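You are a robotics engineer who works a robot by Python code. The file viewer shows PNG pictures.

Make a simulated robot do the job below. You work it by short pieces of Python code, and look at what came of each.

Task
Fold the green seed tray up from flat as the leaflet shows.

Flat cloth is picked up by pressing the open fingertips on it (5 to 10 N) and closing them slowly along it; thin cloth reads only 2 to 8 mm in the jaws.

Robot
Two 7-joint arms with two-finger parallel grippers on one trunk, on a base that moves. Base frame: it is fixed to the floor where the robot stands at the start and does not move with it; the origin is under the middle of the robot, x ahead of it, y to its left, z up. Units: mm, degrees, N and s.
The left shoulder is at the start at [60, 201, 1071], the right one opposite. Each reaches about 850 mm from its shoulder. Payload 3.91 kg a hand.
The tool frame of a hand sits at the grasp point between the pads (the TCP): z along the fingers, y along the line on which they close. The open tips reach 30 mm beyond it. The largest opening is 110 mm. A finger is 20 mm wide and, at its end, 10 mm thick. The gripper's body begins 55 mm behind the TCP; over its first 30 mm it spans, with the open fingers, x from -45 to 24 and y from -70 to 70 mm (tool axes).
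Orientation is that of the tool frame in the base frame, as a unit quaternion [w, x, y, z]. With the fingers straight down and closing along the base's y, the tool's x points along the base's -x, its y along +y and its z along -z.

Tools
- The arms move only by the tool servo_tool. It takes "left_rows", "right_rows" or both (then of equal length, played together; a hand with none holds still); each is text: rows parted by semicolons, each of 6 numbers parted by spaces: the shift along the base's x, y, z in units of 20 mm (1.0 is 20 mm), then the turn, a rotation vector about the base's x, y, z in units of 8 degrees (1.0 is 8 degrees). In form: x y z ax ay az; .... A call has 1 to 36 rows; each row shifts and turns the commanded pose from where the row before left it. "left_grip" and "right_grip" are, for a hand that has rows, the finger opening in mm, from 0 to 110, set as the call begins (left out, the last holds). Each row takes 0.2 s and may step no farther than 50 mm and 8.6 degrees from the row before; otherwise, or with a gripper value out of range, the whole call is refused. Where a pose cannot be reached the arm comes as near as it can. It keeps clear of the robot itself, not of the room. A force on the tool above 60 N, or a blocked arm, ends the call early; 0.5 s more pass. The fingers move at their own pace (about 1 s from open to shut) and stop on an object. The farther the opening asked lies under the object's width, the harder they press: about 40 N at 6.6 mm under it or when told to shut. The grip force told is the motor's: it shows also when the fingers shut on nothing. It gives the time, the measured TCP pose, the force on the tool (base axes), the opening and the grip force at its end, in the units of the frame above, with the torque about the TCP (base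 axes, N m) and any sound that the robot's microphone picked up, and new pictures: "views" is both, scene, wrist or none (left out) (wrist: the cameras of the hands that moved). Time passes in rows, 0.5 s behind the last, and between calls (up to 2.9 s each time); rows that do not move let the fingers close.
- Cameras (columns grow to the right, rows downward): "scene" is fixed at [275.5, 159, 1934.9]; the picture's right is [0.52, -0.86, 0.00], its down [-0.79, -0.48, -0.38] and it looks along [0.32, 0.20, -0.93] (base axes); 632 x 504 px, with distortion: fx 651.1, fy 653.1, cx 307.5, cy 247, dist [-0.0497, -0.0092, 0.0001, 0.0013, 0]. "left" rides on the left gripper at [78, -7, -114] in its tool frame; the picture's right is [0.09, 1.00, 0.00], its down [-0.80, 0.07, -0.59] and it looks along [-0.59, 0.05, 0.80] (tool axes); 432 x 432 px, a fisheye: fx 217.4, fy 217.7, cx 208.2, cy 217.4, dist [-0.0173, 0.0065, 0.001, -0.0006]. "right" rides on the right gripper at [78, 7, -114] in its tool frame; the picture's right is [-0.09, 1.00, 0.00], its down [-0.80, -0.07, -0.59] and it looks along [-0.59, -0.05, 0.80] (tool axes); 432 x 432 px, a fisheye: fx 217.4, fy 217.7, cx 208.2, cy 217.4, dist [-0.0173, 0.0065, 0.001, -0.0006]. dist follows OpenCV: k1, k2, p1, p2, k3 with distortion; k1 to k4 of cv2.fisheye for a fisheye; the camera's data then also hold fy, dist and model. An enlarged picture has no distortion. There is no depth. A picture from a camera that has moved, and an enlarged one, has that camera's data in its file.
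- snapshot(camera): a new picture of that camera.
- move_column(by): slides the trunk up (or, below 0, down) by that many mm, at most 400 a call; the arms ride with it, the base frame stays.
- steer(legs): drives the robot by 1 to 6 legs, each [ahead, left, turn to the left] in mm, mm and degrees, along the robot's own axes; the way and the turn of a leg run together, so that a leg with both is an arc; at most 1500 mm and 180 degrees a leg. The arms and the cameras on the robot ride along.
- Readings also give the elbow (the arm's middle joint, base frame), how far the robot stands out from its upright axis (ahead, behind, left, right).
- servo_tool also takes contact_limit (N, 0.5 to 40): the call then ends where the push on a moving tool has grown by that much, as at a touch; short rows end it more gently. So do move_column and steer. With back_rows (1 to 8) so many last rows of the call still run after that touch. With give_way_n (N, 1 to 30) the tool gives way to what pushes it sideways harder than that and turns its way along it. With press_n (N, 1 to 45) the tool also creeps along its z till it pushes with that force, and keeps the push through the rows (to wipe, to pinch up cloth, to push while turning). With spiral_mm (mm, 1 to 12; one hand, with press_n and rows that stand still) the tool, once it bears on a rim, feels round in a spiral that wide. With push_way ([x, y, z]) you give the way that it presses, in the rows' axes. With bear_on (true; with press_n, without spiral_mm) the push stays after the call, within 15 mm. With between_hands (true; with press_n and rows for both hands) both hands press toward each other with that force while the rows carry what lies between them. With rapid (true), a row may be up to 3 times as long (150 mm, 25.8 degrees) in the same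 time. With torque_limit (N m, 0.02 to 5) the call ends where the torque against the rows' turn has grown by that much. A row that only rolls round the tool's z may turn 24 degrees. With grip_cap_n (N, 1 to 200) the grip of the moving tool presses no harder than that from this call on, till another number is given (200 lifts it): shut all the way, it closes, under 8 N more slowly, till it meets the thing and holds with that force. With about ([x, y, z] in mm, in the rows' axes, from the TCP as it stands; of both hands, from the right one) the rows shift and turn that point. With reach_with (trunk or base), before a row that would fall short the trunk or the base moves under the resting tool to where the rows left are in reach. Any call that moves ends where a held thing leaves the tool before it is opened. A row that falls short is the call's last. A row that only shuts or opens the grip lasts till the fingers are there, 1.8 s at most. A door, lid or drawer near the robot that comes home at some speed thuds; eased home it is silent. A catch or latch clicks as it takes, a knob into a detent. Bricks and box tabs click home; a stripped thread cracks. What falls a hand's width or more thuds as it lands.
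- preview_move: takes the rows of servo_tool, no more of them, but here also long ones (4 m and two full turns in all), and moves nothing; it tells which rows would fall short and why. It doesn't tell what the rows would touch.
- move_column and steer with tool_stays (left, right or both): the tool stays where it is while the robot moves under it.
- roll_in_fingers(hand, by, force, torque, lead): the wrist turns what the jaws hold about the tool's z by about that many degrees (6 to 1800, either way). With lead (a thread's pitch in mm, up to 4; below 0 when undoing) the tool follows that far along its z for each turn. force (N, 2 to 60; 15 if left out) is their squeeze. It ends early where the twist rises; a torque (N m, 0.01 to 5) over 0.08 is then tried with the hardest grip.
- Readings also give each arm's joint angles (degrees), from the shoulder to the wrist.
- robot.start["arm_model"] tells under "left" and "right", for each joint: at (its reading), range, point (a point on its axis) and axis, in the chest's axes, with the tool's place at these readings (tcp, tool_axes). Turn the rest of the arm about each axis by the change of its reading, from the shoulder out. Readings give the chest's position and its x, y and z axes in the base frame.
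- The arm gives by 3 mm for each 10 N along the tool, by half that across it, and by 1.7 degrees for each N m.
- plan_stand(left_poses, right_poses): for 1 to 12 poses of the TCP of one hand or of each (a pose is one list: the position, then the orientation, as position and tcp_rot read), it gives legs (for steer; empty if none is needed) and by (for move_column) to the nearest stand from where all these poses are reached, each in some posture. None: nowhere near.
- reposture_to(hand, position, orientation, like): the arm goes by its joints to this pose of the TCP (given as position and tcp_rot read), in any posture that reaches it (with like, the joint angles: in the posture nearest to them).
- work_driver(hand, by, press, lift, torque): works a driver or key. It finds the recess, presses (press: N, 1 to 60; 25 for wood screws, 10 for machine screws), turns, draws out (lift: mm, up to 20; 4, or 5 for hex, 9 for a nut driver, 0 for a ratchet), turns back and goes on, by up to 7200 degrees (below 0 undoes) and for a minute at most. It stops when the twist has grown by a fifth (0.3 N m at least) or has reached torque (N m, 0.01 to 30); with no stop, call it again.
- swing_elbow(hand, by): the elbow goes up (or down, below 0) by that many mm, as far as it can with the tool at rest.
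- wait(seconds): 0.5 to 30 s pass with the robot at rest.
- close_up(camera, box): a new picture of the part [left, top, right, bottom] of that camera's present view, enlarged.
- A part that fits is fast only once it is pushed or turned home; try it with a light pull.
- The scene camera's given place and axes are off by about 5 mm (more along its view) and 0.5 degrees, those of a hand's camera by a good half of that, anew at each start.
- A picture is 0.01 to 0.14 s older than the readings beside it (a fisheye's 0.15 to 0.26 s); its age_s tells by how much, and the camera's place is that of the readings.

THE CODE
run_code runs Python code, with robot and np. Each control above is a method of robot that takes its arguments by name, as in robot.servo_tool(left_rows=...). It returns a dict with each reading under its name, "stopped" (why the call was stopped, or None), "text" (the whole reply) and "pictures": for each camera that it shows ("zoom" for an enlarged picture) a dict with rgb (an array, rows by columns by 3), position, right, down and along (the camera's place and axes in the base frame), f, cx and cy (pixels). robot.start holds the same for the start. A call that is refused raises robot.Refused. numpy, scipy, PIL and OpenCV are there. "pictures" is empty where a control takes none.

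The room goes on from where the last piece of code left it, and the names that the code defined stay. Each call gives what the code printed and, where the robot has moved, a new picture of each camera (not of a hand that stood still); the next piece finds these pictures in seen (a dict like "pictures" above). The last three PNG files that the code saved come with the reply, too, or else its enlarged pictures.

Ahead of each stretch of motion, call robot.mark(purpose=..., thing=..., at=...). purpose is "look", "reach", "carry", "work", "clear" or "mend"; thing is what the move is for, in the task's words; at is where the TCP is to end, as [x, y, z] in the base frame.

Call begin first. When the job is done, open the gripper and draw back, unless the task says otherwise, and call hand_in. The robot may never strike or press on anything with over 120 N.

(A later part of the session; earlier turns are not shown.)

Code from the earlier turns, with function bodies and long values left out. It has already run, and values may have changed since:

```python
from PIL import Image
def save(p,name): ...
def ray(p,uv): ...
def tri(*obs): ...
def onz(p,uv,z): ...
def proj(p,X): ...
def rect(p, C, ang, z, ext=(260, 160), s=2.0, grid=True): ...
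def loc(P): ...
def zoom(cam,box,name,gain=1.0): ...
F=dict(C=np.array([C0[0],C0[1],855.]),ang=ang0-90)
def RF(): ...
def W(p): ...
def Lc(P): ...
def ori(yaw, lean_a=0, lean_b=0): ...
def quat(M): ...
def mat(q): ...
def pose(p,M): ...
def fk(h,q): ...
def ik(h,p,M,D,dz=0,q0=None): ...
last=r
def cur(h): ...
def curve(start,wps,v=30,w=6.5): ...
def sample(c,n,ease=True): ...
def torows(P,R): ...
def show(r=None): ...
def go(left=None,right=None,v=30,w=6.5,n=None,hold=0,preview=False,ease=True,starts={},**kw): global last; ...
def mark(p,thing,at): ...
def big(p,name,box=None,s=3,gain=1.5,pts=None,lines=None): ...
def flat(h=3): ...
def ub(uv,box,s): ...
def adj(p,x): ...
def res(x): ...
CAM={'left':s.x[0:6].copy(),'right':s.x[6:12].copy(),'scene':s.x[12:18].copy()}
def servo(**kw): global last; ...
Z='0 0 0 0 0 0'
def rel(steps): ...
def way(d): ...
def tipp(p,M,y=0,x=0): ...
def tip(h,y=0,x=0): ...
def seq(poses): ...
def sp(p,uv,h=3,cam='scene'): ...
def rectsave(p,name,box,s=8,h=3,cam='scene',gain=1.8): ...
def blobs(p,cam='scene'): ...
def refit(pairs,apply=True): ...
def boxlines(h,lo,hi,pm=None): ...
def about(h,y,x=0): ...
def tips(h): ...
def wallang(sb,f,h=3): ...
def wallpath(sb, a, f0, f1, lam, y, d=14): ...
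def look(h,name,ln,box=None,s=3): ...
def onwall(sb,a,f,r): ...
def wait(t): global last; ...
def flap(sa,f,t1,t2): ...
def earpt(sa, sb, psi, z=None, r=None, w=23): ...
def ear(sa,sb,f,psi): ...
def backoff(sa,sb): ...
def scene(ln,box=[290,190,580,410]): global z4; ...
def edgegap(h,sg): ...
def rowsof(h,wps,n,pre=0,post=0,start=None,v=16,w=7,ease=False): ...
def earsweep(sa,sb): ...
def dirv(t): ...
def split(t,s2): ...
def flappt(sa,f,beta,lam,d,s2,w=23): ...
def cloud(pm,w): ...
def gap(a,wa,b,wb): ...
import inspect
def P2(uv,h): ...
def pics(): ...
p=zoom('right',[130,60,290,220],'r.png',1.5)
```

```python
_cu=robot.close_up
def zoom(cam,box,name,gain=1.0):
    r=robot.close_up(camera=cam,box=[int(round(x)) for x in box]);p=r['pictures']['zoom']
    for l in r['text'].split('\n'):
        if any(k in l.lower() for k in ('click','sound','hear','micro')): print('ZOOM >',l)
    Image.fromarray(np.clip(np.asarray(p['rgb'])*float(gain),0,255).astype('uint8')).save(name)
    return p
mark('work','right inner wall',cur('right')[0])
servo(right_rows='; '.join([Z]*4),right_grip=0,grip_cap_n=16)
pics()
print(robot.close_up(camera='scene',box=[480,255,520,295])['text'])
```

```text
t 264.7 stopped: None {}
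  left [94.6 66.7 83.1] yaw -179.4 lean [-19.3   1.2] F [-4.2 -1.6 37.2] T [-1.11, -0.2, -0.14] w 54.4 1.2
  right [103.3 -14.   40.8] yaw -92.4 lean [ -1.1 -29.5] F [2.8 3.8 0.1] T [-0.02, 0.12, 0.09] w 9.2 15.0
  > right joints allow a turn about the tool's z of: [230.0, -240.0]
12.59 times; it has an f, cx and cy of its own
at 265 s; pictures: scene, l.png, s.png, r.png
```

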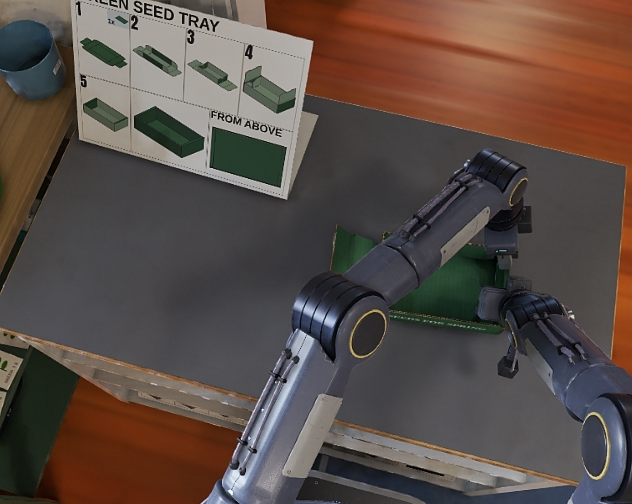

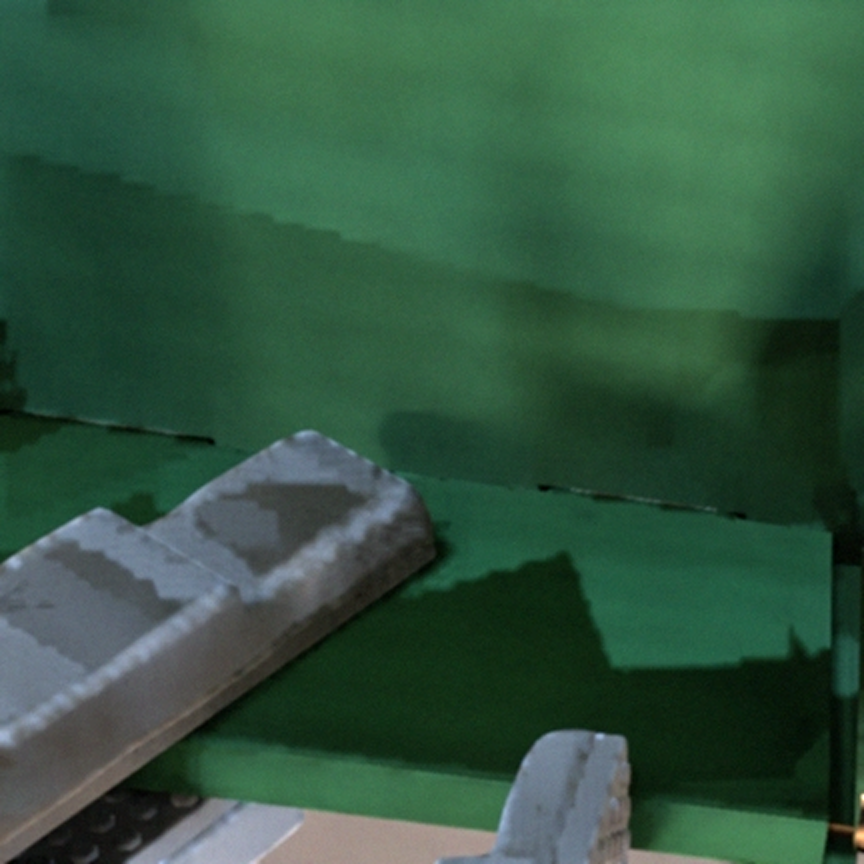

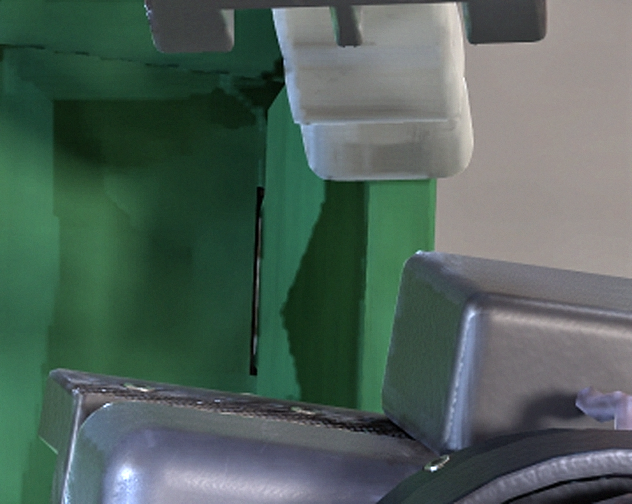

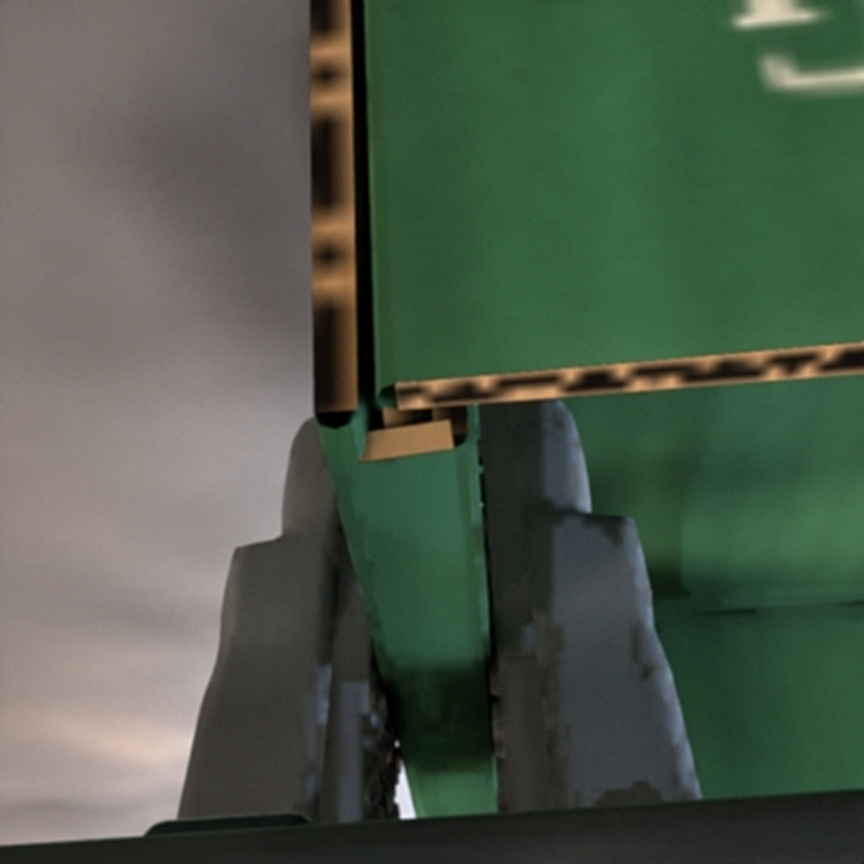

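```python
LOG=[]
def show(r=None):
    r=r or last
    if not LOG or LOG[-1]!=r['text']: LOG.append(r['text'])
    print('t',r['time'],'stopped:',r['stopped'])
    for h in ('left','right'):
        M=RF().T@mat(r[h+'_tcp_rot'])
        print(' ',h,Lc(r[h+'_position']),'yaw %.1f'%np.degrees(np.arctan2(M[1,0],M[0,0])),'lean',np.degrees(np.arcsin(-M[:2,2])),'F',RF().T@np.array(r[h+'_ft_force']),'T',[round(float(x),2) for x in RF().T@np.array(r[h+'_ft_torque'])],'w',r[h+'_gripper_width'],r[h+'_gripper_force'])
    known=('time','trunk','robot x','stands','chest','stopped')+tuple(h+k for h in ('left','right') for k in ('_position','_tcp_rot','_ft_','_mean force','_gripper_','_joint angles','_elbow',' joints allow'))
    for l in r['text'].split('\n'):
        if not l.startswith(known) or 'click' in l: print('  >',l)
mark('clear','top of the right inner wall',cur('left')[0]+[-2,0,8])
servo(left_rows=rel([[-0.5,0,7],[-0.5,0,8],[-1,0,8],[-1,0,6]]),right_rows='; '.join([Z]*4),right_grip=0,grip_cap_n=1)
print(tip('left',-27,5))
pics()
```

```text
t 266.0 stopped: None
  left [92.  68.4 91.6] yaw -179.9 lean [-17.7  -0. ] F [-0.3 -0.5  0.3] T [-0.02, 0.01, -0.02] w 54.1 0.1
  right [103.6 -13.5  41.4] yaw -92.3 lean [ -1.3 -29.3] F [-0.4  0.6 -0.5] T [-0.05, 0.03, -0.01] w 9.8 3.8
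[96.4 41.4 61.5]
at 266 s; pictures: scene, left, l.png, s.png, r.png
```

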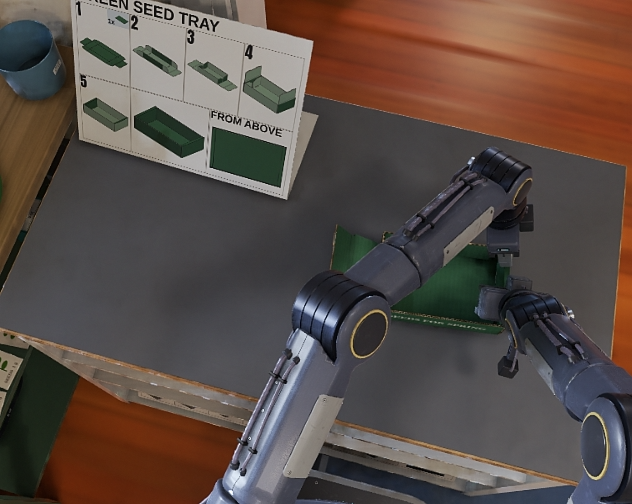

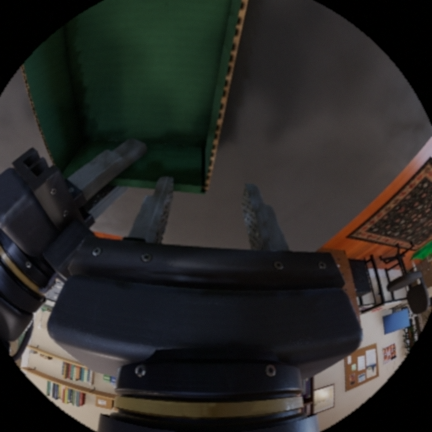

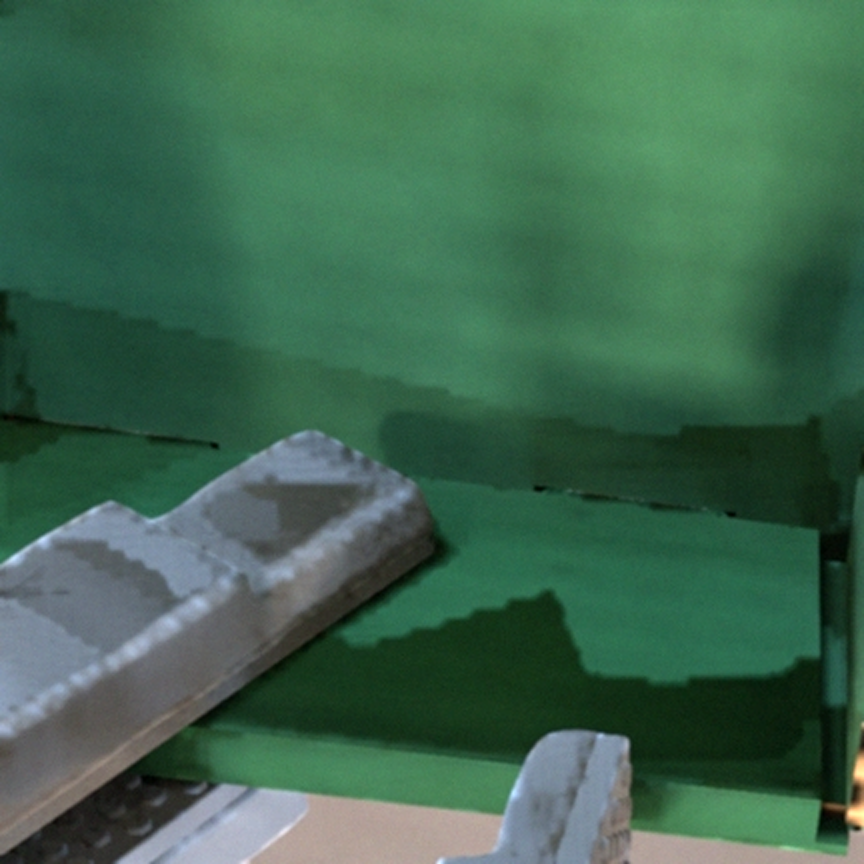

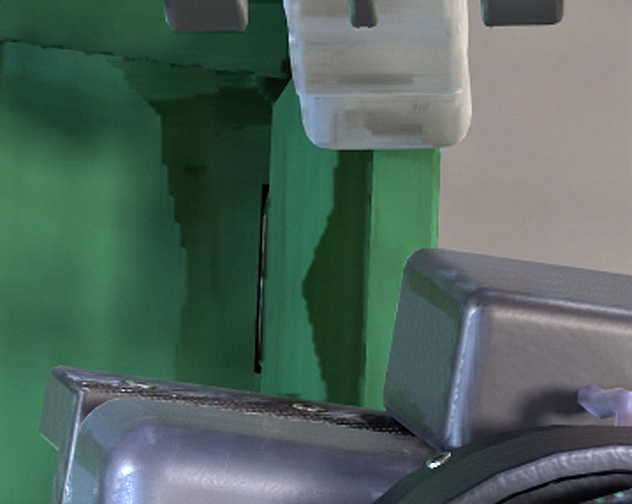

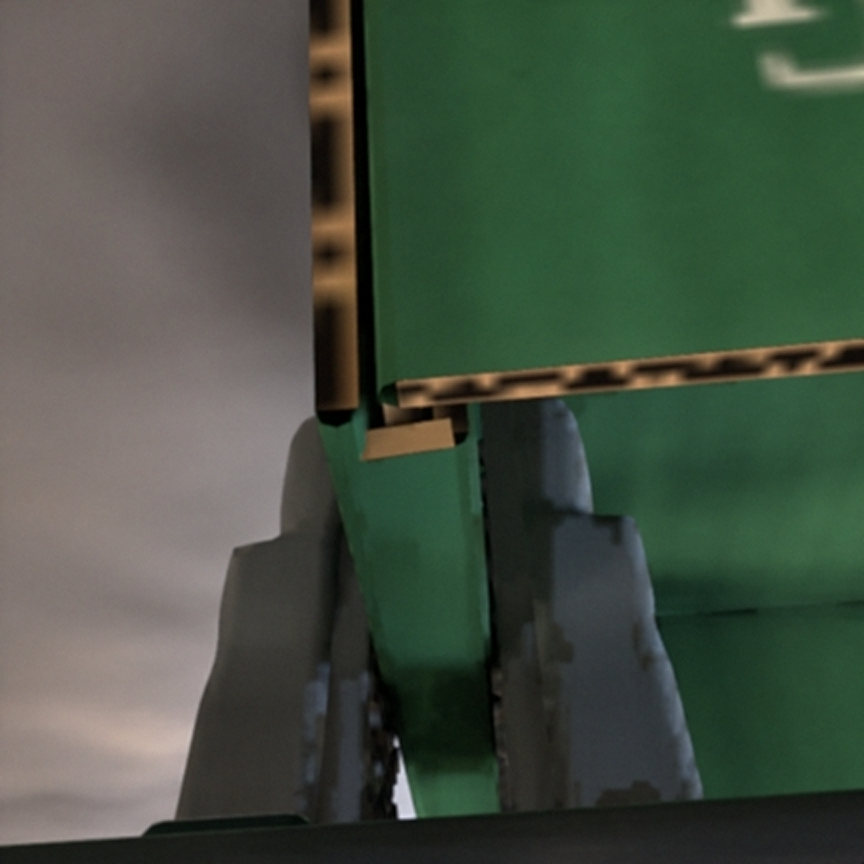

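```python
LN=wallang(1,89)+wallang(-1,89)+flap(1,90,90,90)+flap(-1,43,0,30)
scene(LN)
p=zoom('right',[330,110,432,260],'r.png',1.5);big(adj(p,CAM['right']),'r.png',None,2,1.5,lines=LN)
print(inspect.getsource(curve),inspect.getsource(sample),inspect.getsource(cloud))
```

```text
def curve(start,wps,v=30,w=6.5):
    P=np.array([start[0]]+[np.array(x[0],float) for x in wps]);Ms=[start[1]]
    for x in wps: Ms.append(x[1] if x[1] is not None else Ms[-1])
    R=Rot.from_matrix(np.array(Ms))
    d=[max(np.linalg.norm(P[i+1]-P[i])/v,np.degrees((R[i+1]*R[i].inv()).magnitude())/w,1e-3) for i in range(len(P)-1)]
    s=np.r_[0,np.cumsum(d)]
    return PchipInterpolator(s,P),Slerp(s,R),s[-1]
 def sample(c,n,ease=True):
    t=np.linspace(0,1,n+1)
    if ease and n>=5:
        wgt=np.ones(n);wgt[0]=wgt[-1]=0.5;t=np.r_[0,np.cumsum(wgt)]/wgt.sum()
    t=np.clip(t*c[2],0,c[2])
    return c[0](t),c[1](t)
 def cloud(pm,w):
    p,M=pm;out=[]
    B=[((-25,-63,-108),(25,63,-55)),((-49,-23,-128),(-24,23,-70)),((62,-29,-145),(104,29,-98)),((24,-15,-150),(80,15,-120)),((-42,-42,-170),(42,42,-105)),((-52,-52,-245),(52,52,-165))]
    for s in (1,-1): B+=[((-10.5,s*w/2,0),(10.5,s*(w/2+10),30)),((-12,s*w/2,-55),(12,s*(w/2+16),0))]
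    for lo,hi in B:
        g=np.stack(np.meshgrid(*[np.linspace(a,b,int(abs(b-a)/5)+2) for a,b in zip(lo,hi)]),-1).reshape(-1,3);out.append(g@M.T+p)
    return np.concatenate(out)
at 266 s; pictures: f4.png, r.png
```

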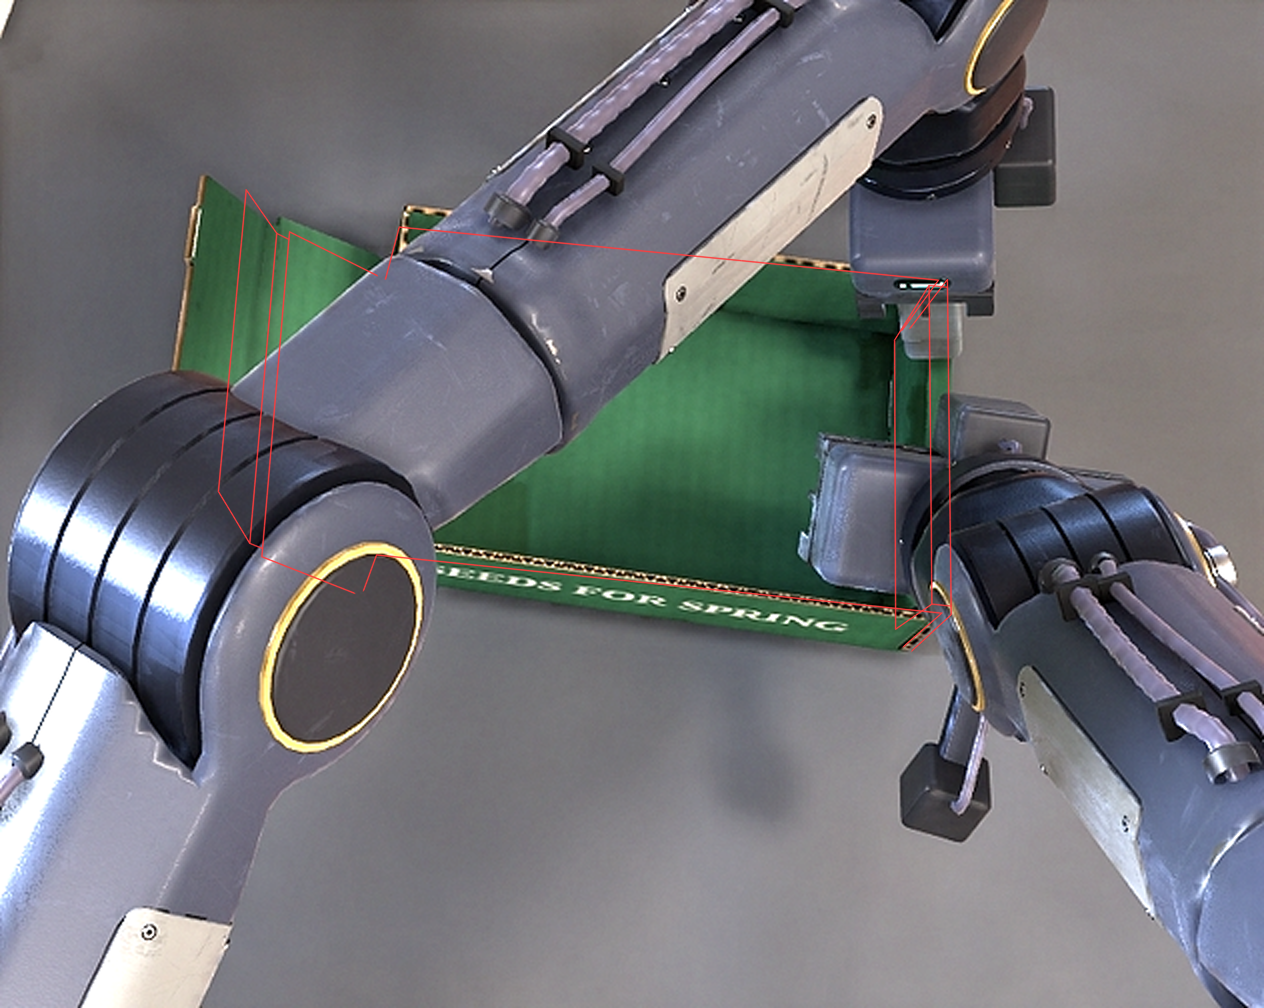

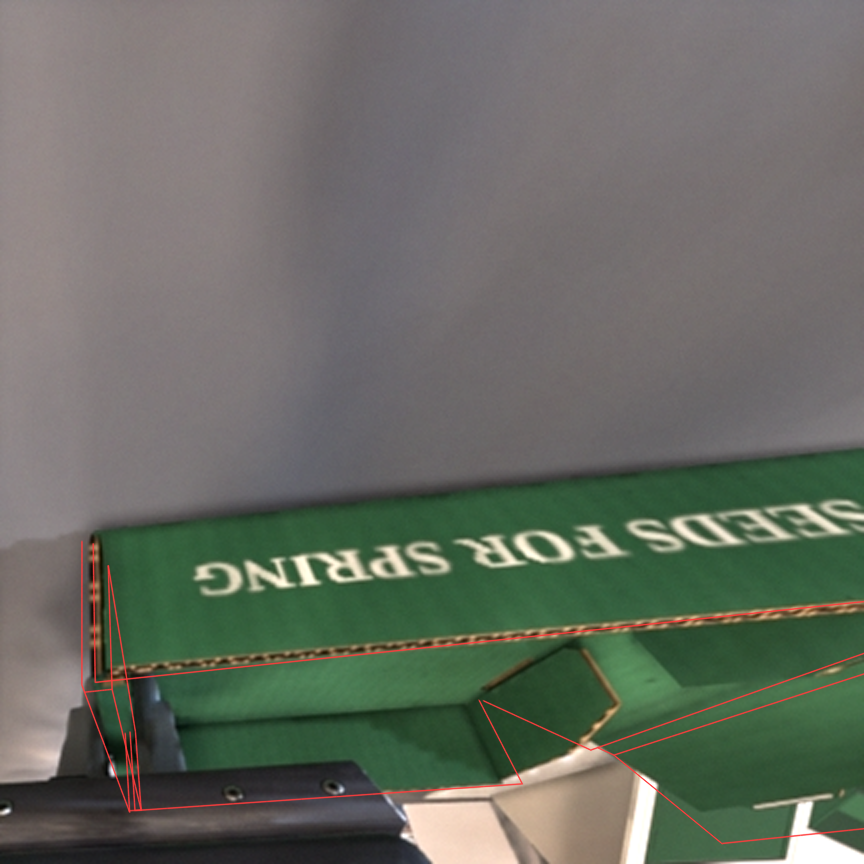

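```python
fl=P2((405,209),54);nb=P2((903,651),0);n1=P2((440,550),54);n2=P2((910,612),54);f2=P2((848,266),54)
print(fl,nb,n1,n2,f2)
refit([((-105.2,67.3),fl[:2]),((106,-67.8),nb[:2]),((n1[0]+2.2,-67.3),n1[:2]),((n2[0]+2.2,-67.3),n2[:2]),((f2[0]-1,67.3),f2[:2])])
from scipy.optimize import least_squares
def fitflap(uvs):
    # uvs: list of (which(1=outer top,3=free edge), b, uv)
    def res(x):
        f,t=x;P1=np.array([108.5,1.5])+53*dirv(f);P3=P1+7.1*dirv(f)+49.7*dirv(f+t);o=[]
        for k,b,uv in uvs:
            q=P1 if k==1 else P3;m=P2(uv,q[1]);o+=[m[0]+q[0],m[1]-b]
        return o
    r=least_squares(res,[40,20]);print(r.x,r.fun);return r.x
x=fitflap([(1,67.6,(279,217)),(3,60.5,(205,176))])
LN=wallang(1,89)+wallang(-1,89)+flap(1,90,90,90)+flap(-1,x[0],0,x[1])
scene(LN)
print(flap(-1,x[0],0,x[1])[-2])
for f,b in [(30,55),(35,70),(42,90),(50,108),(70,126),(86,141),(87,160),(87,180),(87,200),(87,215)]:
    print(f,b,flappt(-1,f,b,15,37,27)[0])
```

```text
[-103.2   75.    54. ] [105.7 -67.7  -0. ] [-81.5 -62.9  54. ] [ 93.6 -68.2  54. ] [70.3 69.2 54. ]
shift [0.1 3.1] turn -1.64 res [-0.1  1.6  1.6  0.  -0.4 -1.1 -0.3 -1.3 -1.   0.8]
[34.1 24.1] [-1.2  1.1 -0.3  1.2]
(array([-184.4,   60.5,   77.5]), array([-184.4,  -60.5,   77.5]))
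30 55 [-226.6   -0.    79.6]
35 70 [-212.2   -0.    90.8]
42 90 [-193.2   -0.   100.1]
50 108 [-175.    -0.   104.7]
70 126 [-146.2   -0.   109.6]
86 141 [-122.6   -0.   106.2]
87 160 [-113.6   -0.    95.3]
87 180 [-109.6   -0.    84.3]
87 200 [-109.6   -0.    73.8]
87 215 [-112.    -0.    66.6]
at 266 s; pictures: f4.png
```

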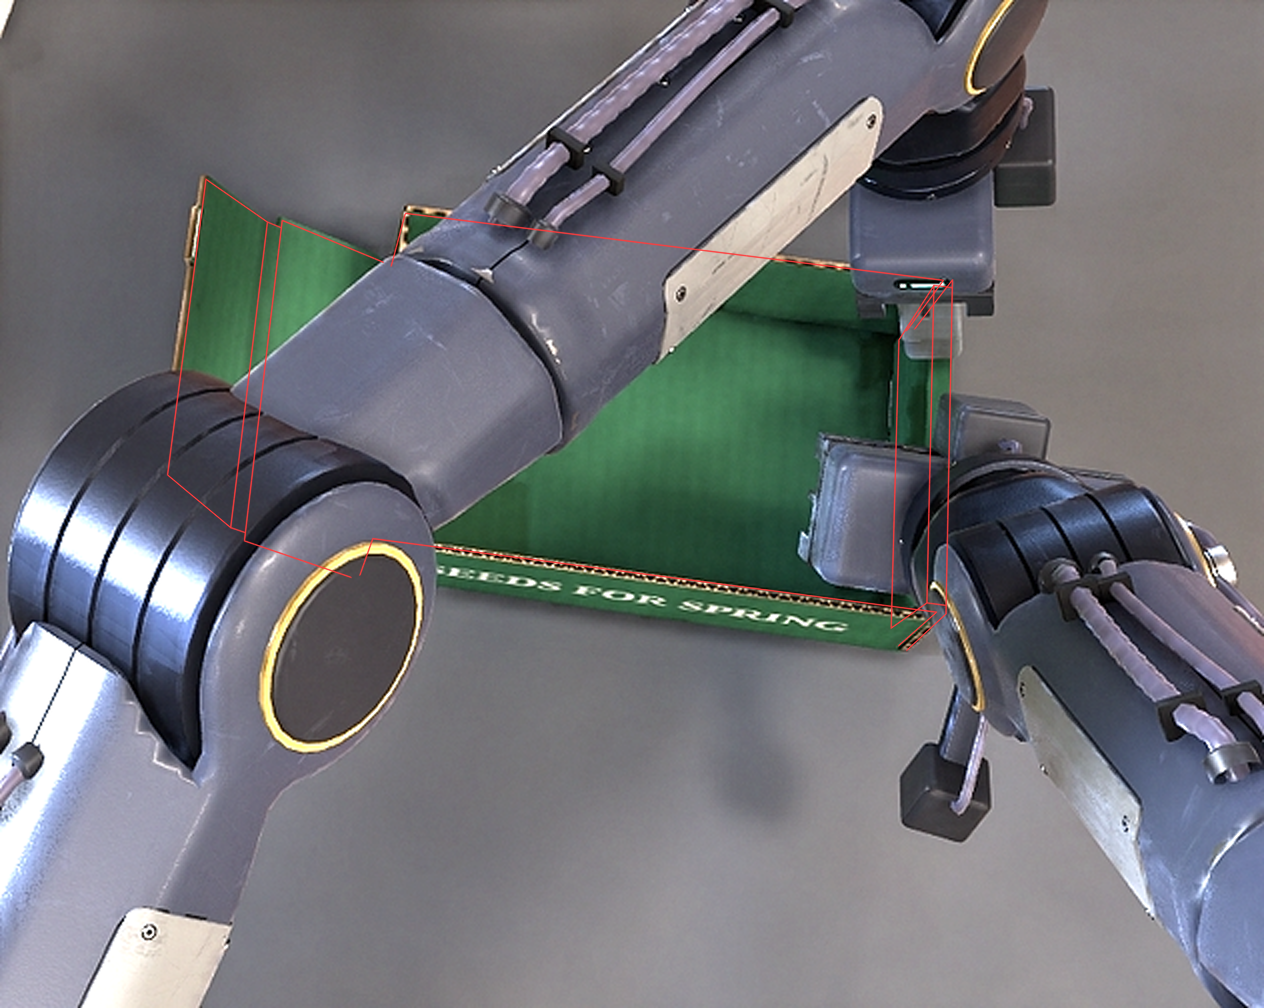

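```python
F['C']=W([-0.6,0,0])
pL,ML=cur('left');print(pL)
M15=ori(-90,-15)
wpA=[(pL+[-35,0,16],ori(183,-17)),(np.array([-70,35,135.]),ori(222,-16)),(np.array([-185,6,134.]),ori(258,-15)),(np.array([-230,0,115.]),M15),(np.array([-229,0,84.]),M15)]
wpB=[flappt(-1,f,b,15,37,24) for f,b in [(37,72),(43,90),(52,108),(70,126),(84,141)]]
c=curve(cur('left'),wpA,34,7);P,R=sample(c,40,False)
for p,r in list(zip(P,R))[::2]:
    M=r.as_matrix();T=[p+M@np.array([x,y,30]) for x in (-10,10) for y in (-36,36)]
    print(p,'gapR %.0f'%gap((p,M),50,cur('right'),9)[0],'tips a',np.round([min(t[0] for t in T),max(t[0] for t in T)]),'zmin %.0f'%min(t[2] for t in T))
go(left=wpA+wpB,v=34,w=7,preview=True)
```

```text
[90.6 67.9 91.6]
[90.6 67.9 91.6] gapR 18 tips a [ 89. 110.] zmin 60
[ 67.4  67.9 103. ] gapR 28 tips a [65. 87.] zmin 71
[ 47.2  67.7 110.2] gapR 39 tips a [43. 69.] zmin 78
[ 29.1  65.8 115.7] gapR 46 tips a [22. 53.] zmin 82
[ 12.1  62.3 120.8] gapR 48 tips a [ 2. 39.] zmin 87
[ -3.9  57.6 125.3] gapR 49 tips a [-16.  26.] zmin 90
[-19.4  52.2 129.1] gapR 52 tips a [-34.  13.] zmin 93
[-34.7  46.6 132.1] gapR 59 tips a [-52.  -0.] zmin 96
[-50.   41.  134.1] gapR 67 tips a [-70. -14.] zmin 97
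[-65.7  36.1 135. ] gapR 78 tips a [-87. -28.] zmin 98
[-81.9  31.9 135. ] gapR 91 tips a [-105.  -42.] zmin 97
[-97.7  27.5 135. ] gapR 104 tips a [-122.  -57.] zmin 97
[-113.3   23.   134.9] gapR 118 tips a [-139.  -71.] zmin 96
[-129.1   18.7  134.8] gapR 132 tips a [-156.  -86.] zmin 96
[-145.1   14.5  134.6] gapR 147 tips a [-173. -101.] zmin 96
[-161.5   10.6  134.4] gapR 163 tips a [-190. -118.] zmin 96
[-178.5    7.2  134.1] gapR 179 tips a [-207. -135.] zmin 95
[-198.8    3.9  132.1] gapR 200 tips a [-227. -155.] zmin 94
[-222.4    0.9  123.8] gapR 223 tips a [-250. -179.] zmin 85
[-230.     0.   110.8] gapR 227 tips a [-257. -187.] zmin 72
[-229.    0.   84.] gapR 224 tips a [-256. -186.] zmin 46
19 every row is in reach
at 266 s; pictures: scene
```

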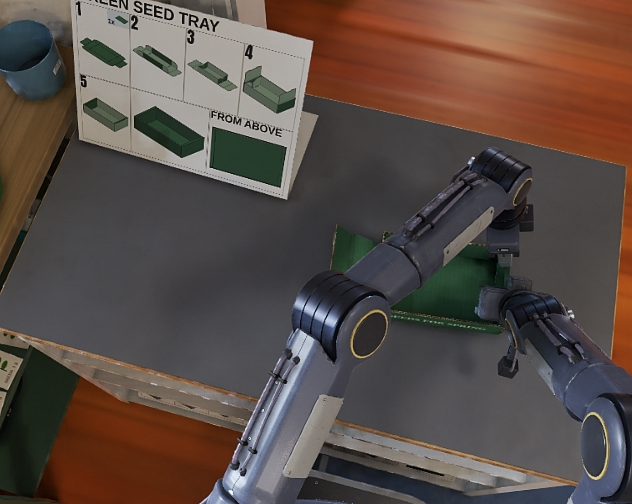

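```python
wpA[-2]=(np.array([-234,0,116.]),M15);wpA[-1]=(np.array([-233,0,86.]),M15)
mark('reach','left end flap',wpA[-1][0])
n=15
servo(left_rows=rowsof('left',wpA,n,v=34,w=7,ease=True),right_rows='; '.join([Z]*n),left_grip=46,right_grip=0,grip_cap_n=22)
scene(LN)
pl=look('left','l.png',LN,box=[60,0,420,280],s=3)
```

```text
t 270.0 stopped: None
  left [-230.8   -2.1   86.5] yaw -90.3 lean [-15.6   0.1] F [-0.3  0.7  0. ] T [-0.01, 0.0, 0.0] w 46.0 0.1
  right [102.7 -13.8  40.5] yaw -90.5 lean [  0.1 -29.1] F [-0.2 -0.7  0.3] T [0.03, 0.05, -0.03] w 9.5 19.9
at 270 s; pictures: scene, left, f4.png, l.png
```

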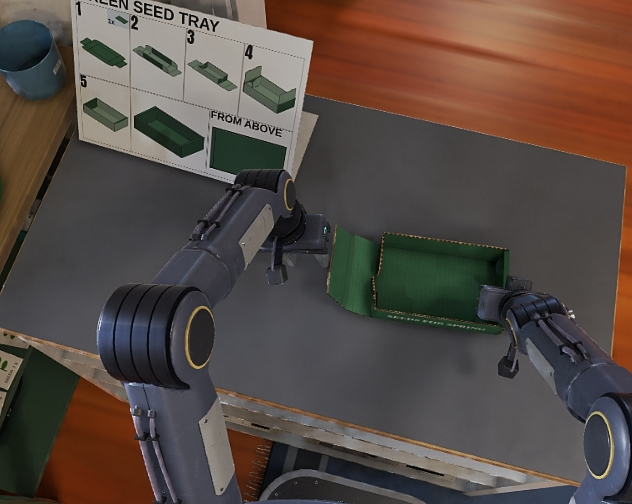

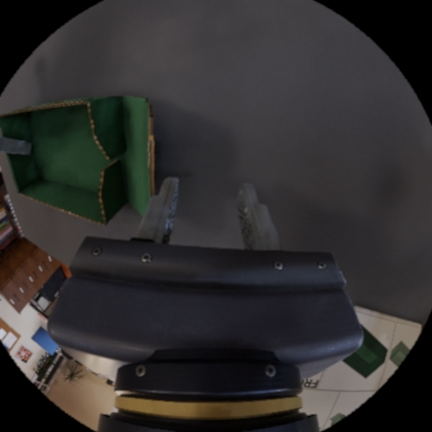

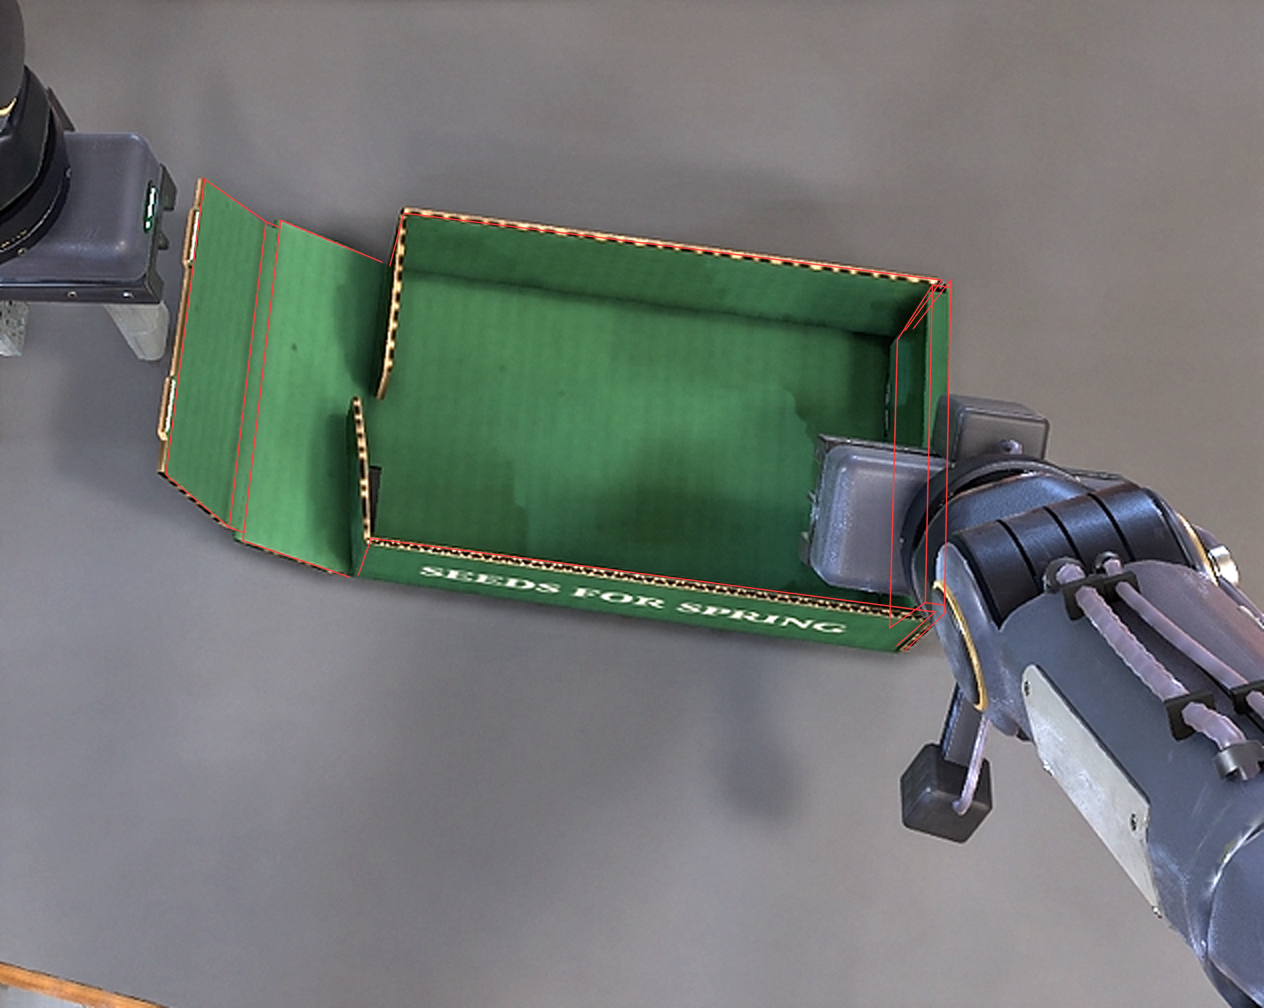

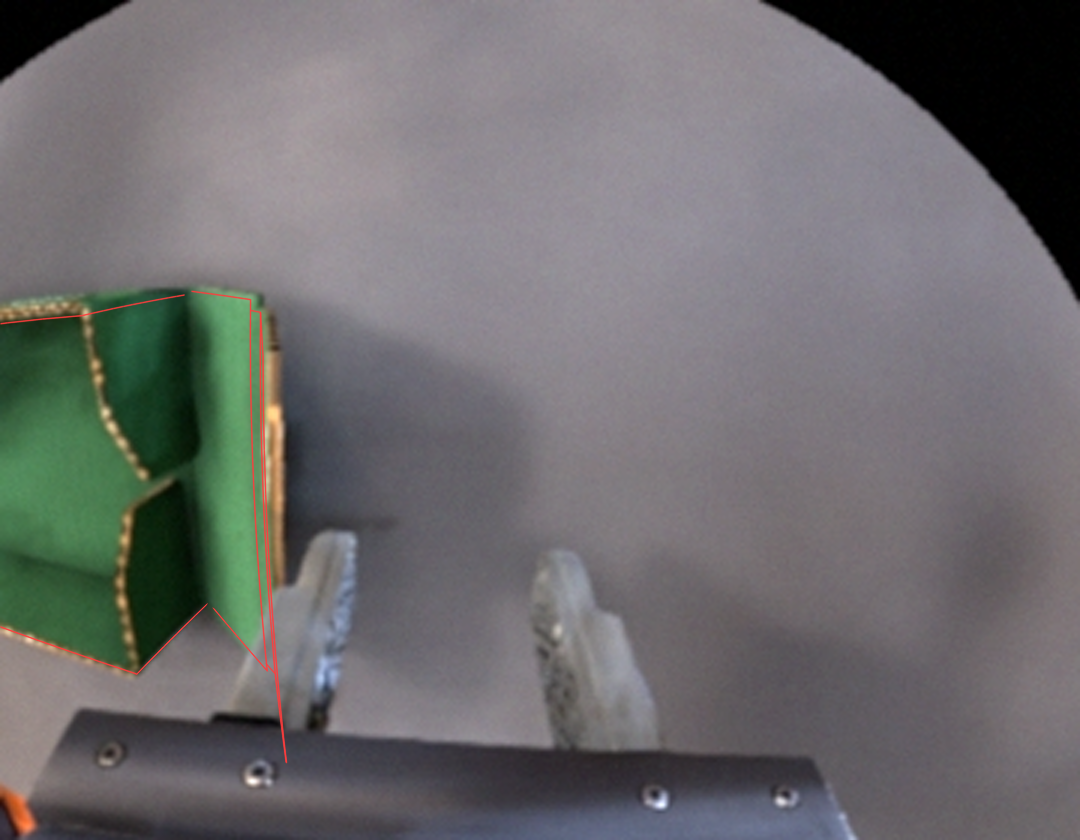

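```python
E=ear(-1,1,89,92)+ear(-1,-1,88,81)
p=zoom('scene',[340,225,425,320],'s.png',1.8);big(adj(p,CAM['scene']),'s.png',None,2,1.8,lines=E)
p=zoom('left',[50,85,190,235],'l.png',2.2);big(adj(p,CAM['left']),'l.png',None,2,2.2,lines=E)
print(P2((381,396),37.5),P2((404,213),52),P2((357,398),38),P2((368,540),52))
print(last['left_joint angles'],last['left_elbow'])
```

```text
[-105.6   -4.2   37.5] [-104.8   68.    52. ] [-114.8   -6.4   38. ] [-106.   -67.5   52. ]
[1.0, 39.4, -6.9, 86.2, -0.1, 53.4, 0.1] [359.8, 366.7, 1314.5]
at 270 s; pictures: s.png, l.png
```

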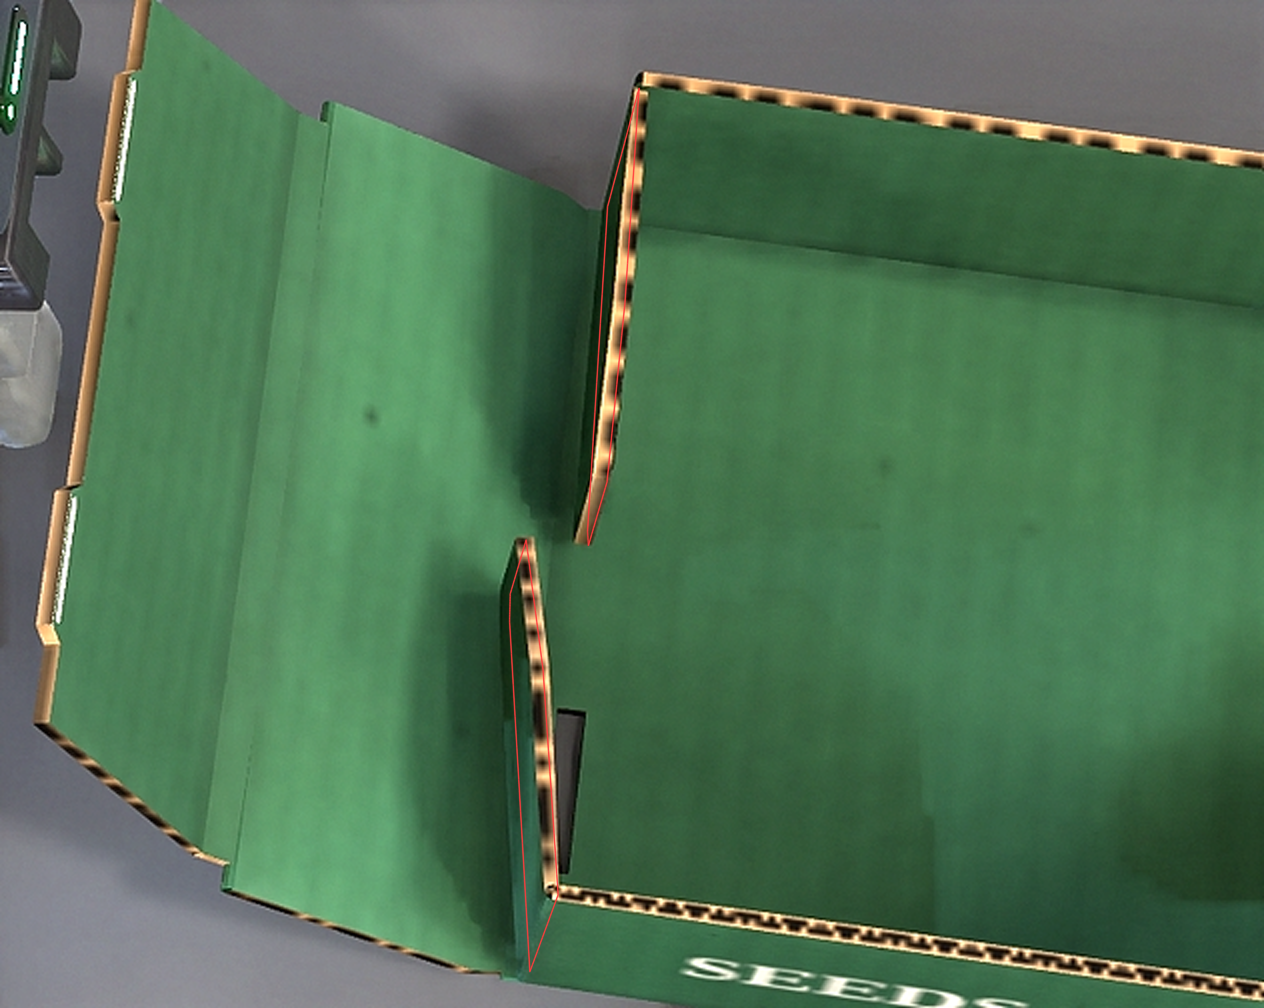

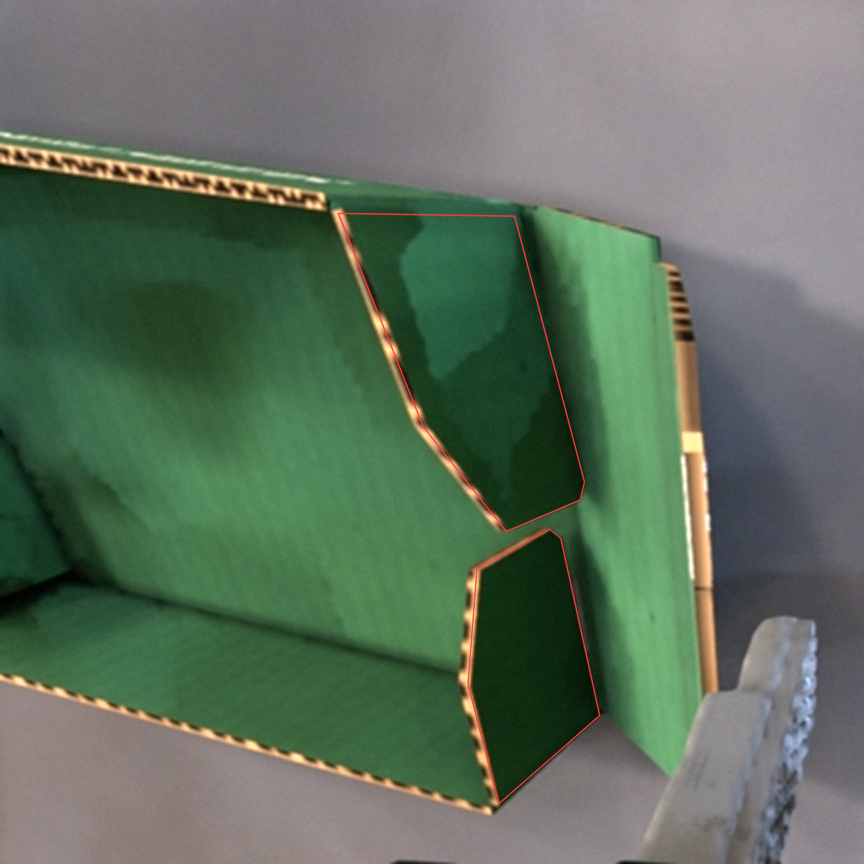

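```python
wpB=[flappt(-1,f,b,15,37,24) for f,b in [(37,72),(43,90),(52,108),(70,126),(83,141)]]
mark('work','left end wall',wpB[-1][0])
go(left=wpB,v=15)
def ov(f,b): return wallang(1,88)+wallang(-1,88)+flap(-1,f,*split(b-f,24))
scene(ov(83,141))
p=zoom('left',[70,40,290,260],'l.png',2.2);big(adj(p,CAM['left']),'l.png',None,2,2.2,lines=ov(83,141))
```

```text
t 272.2 stopped: None
  left [-127.5    1.9  103.6] yaw -89.9 lean [-14.8   0.1] F [-1.1 -1.1  0.9] T [-0.04, 0.02, -0.06] w 45.9 0.0
  right [103.2 -13.8  40.6] yaw -90.8 lean [ -0.1 -29.1] F [2.  0.9 0.2] T [-0.0, -0.03, -0.09] w 9.5 19.6
at 272 s; pictures: scene, left, f4.png, l.png
```

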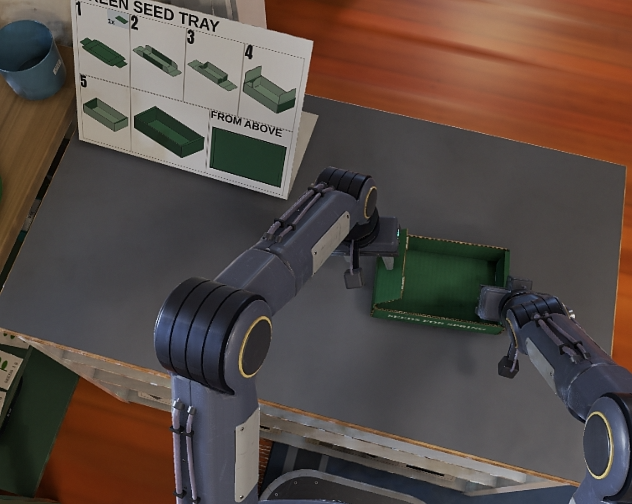

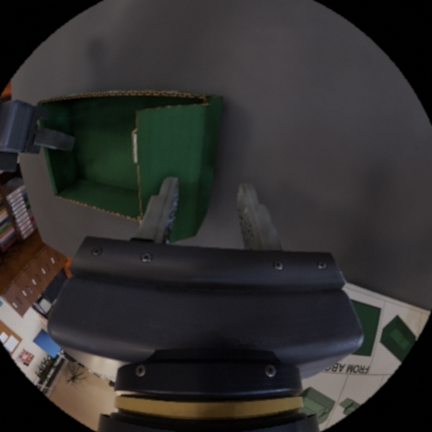

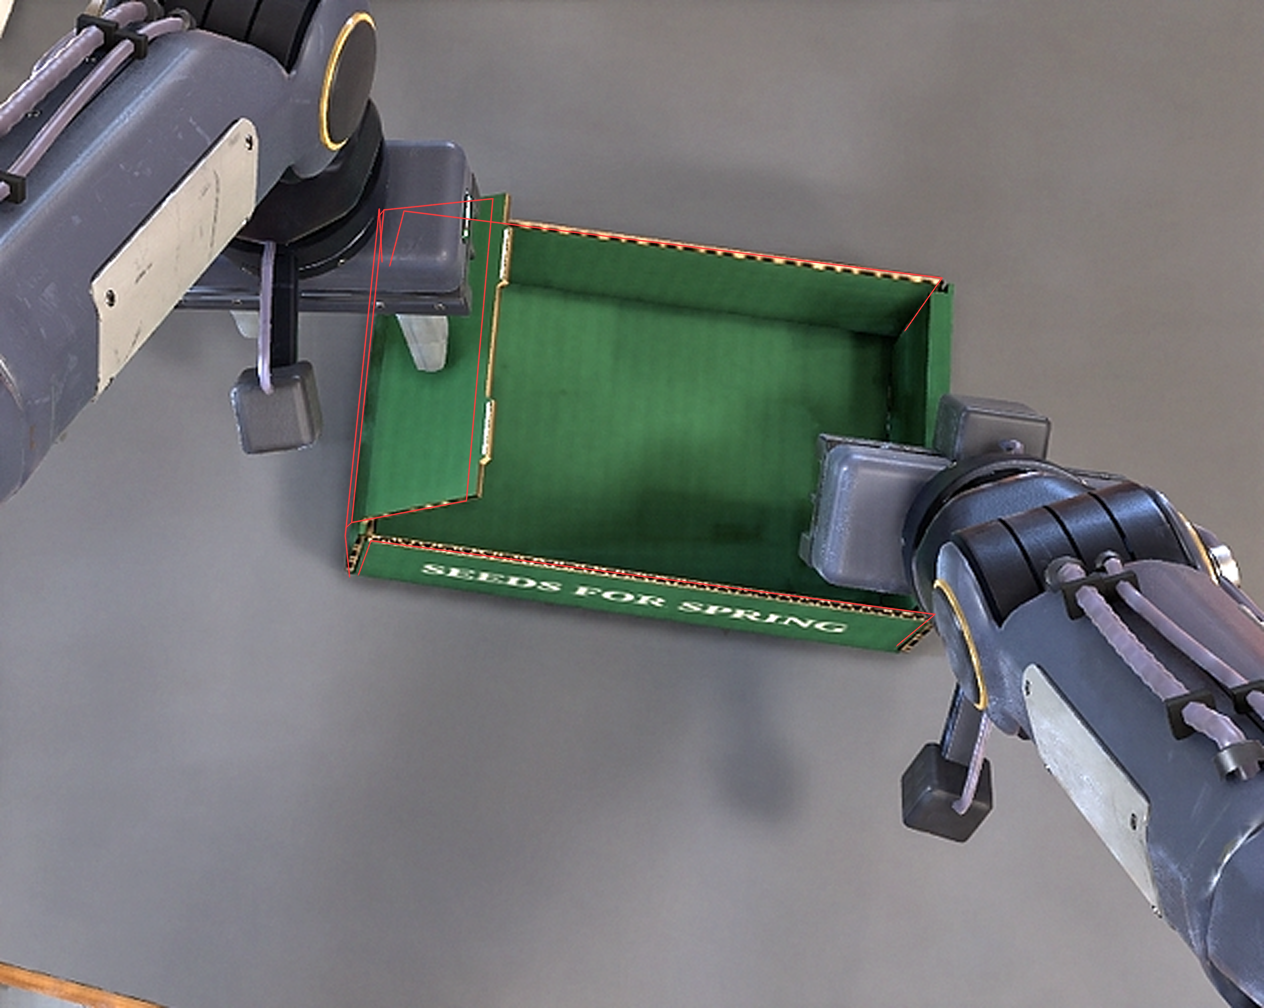

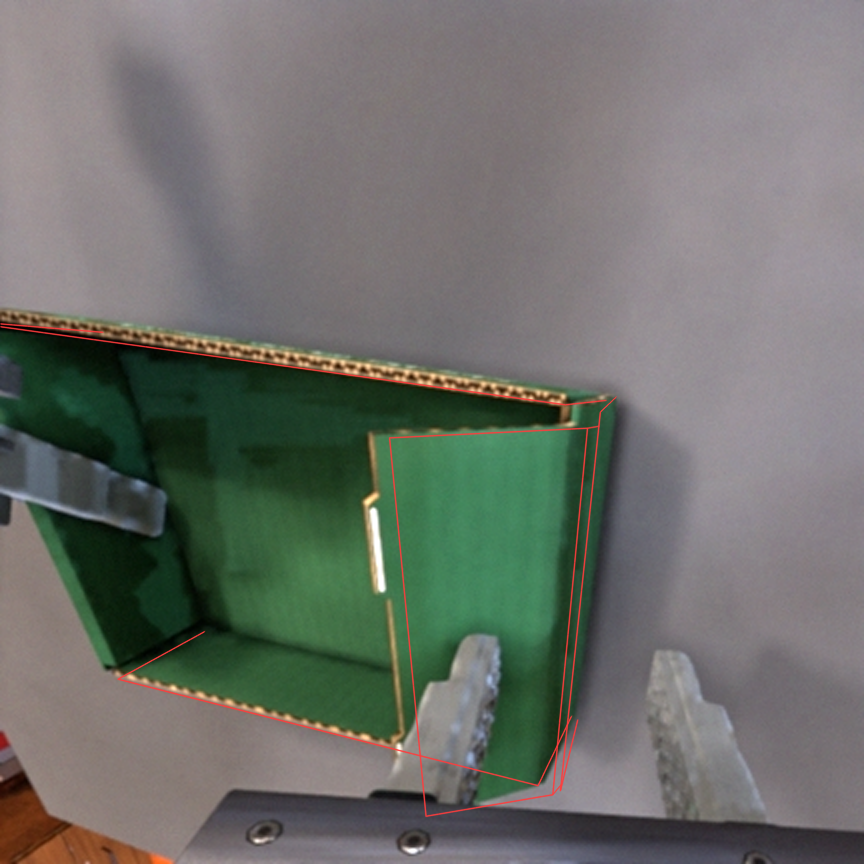

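```python
p=zoom('scene',[362,280,412,320],'s.png',1.8);big(adj(p,CAM['scene']),'s.png',None,2,1.8,lines=ov(86,143))
p=zoom('left',[120,80,240,180],'l.png',2.2);big(adj(p,CAM['left']),'l.png',None,2,2.2,lines=ov(86,143))
print(tip('left',-33),tip('left',-23))
for d in (31,33,35): print(d,flappt(-1,86,143,15,d,24)[0])
```

```text
[-87.9   1.9  83. ] [-97.6   1.9  80.5]
31 [-126.2   -0.   101.5]
33 [-124.6   -0.   102.8]
35 [-123.1   -0.   104. ]
at 272 s; pictures: s.png, l.png
```

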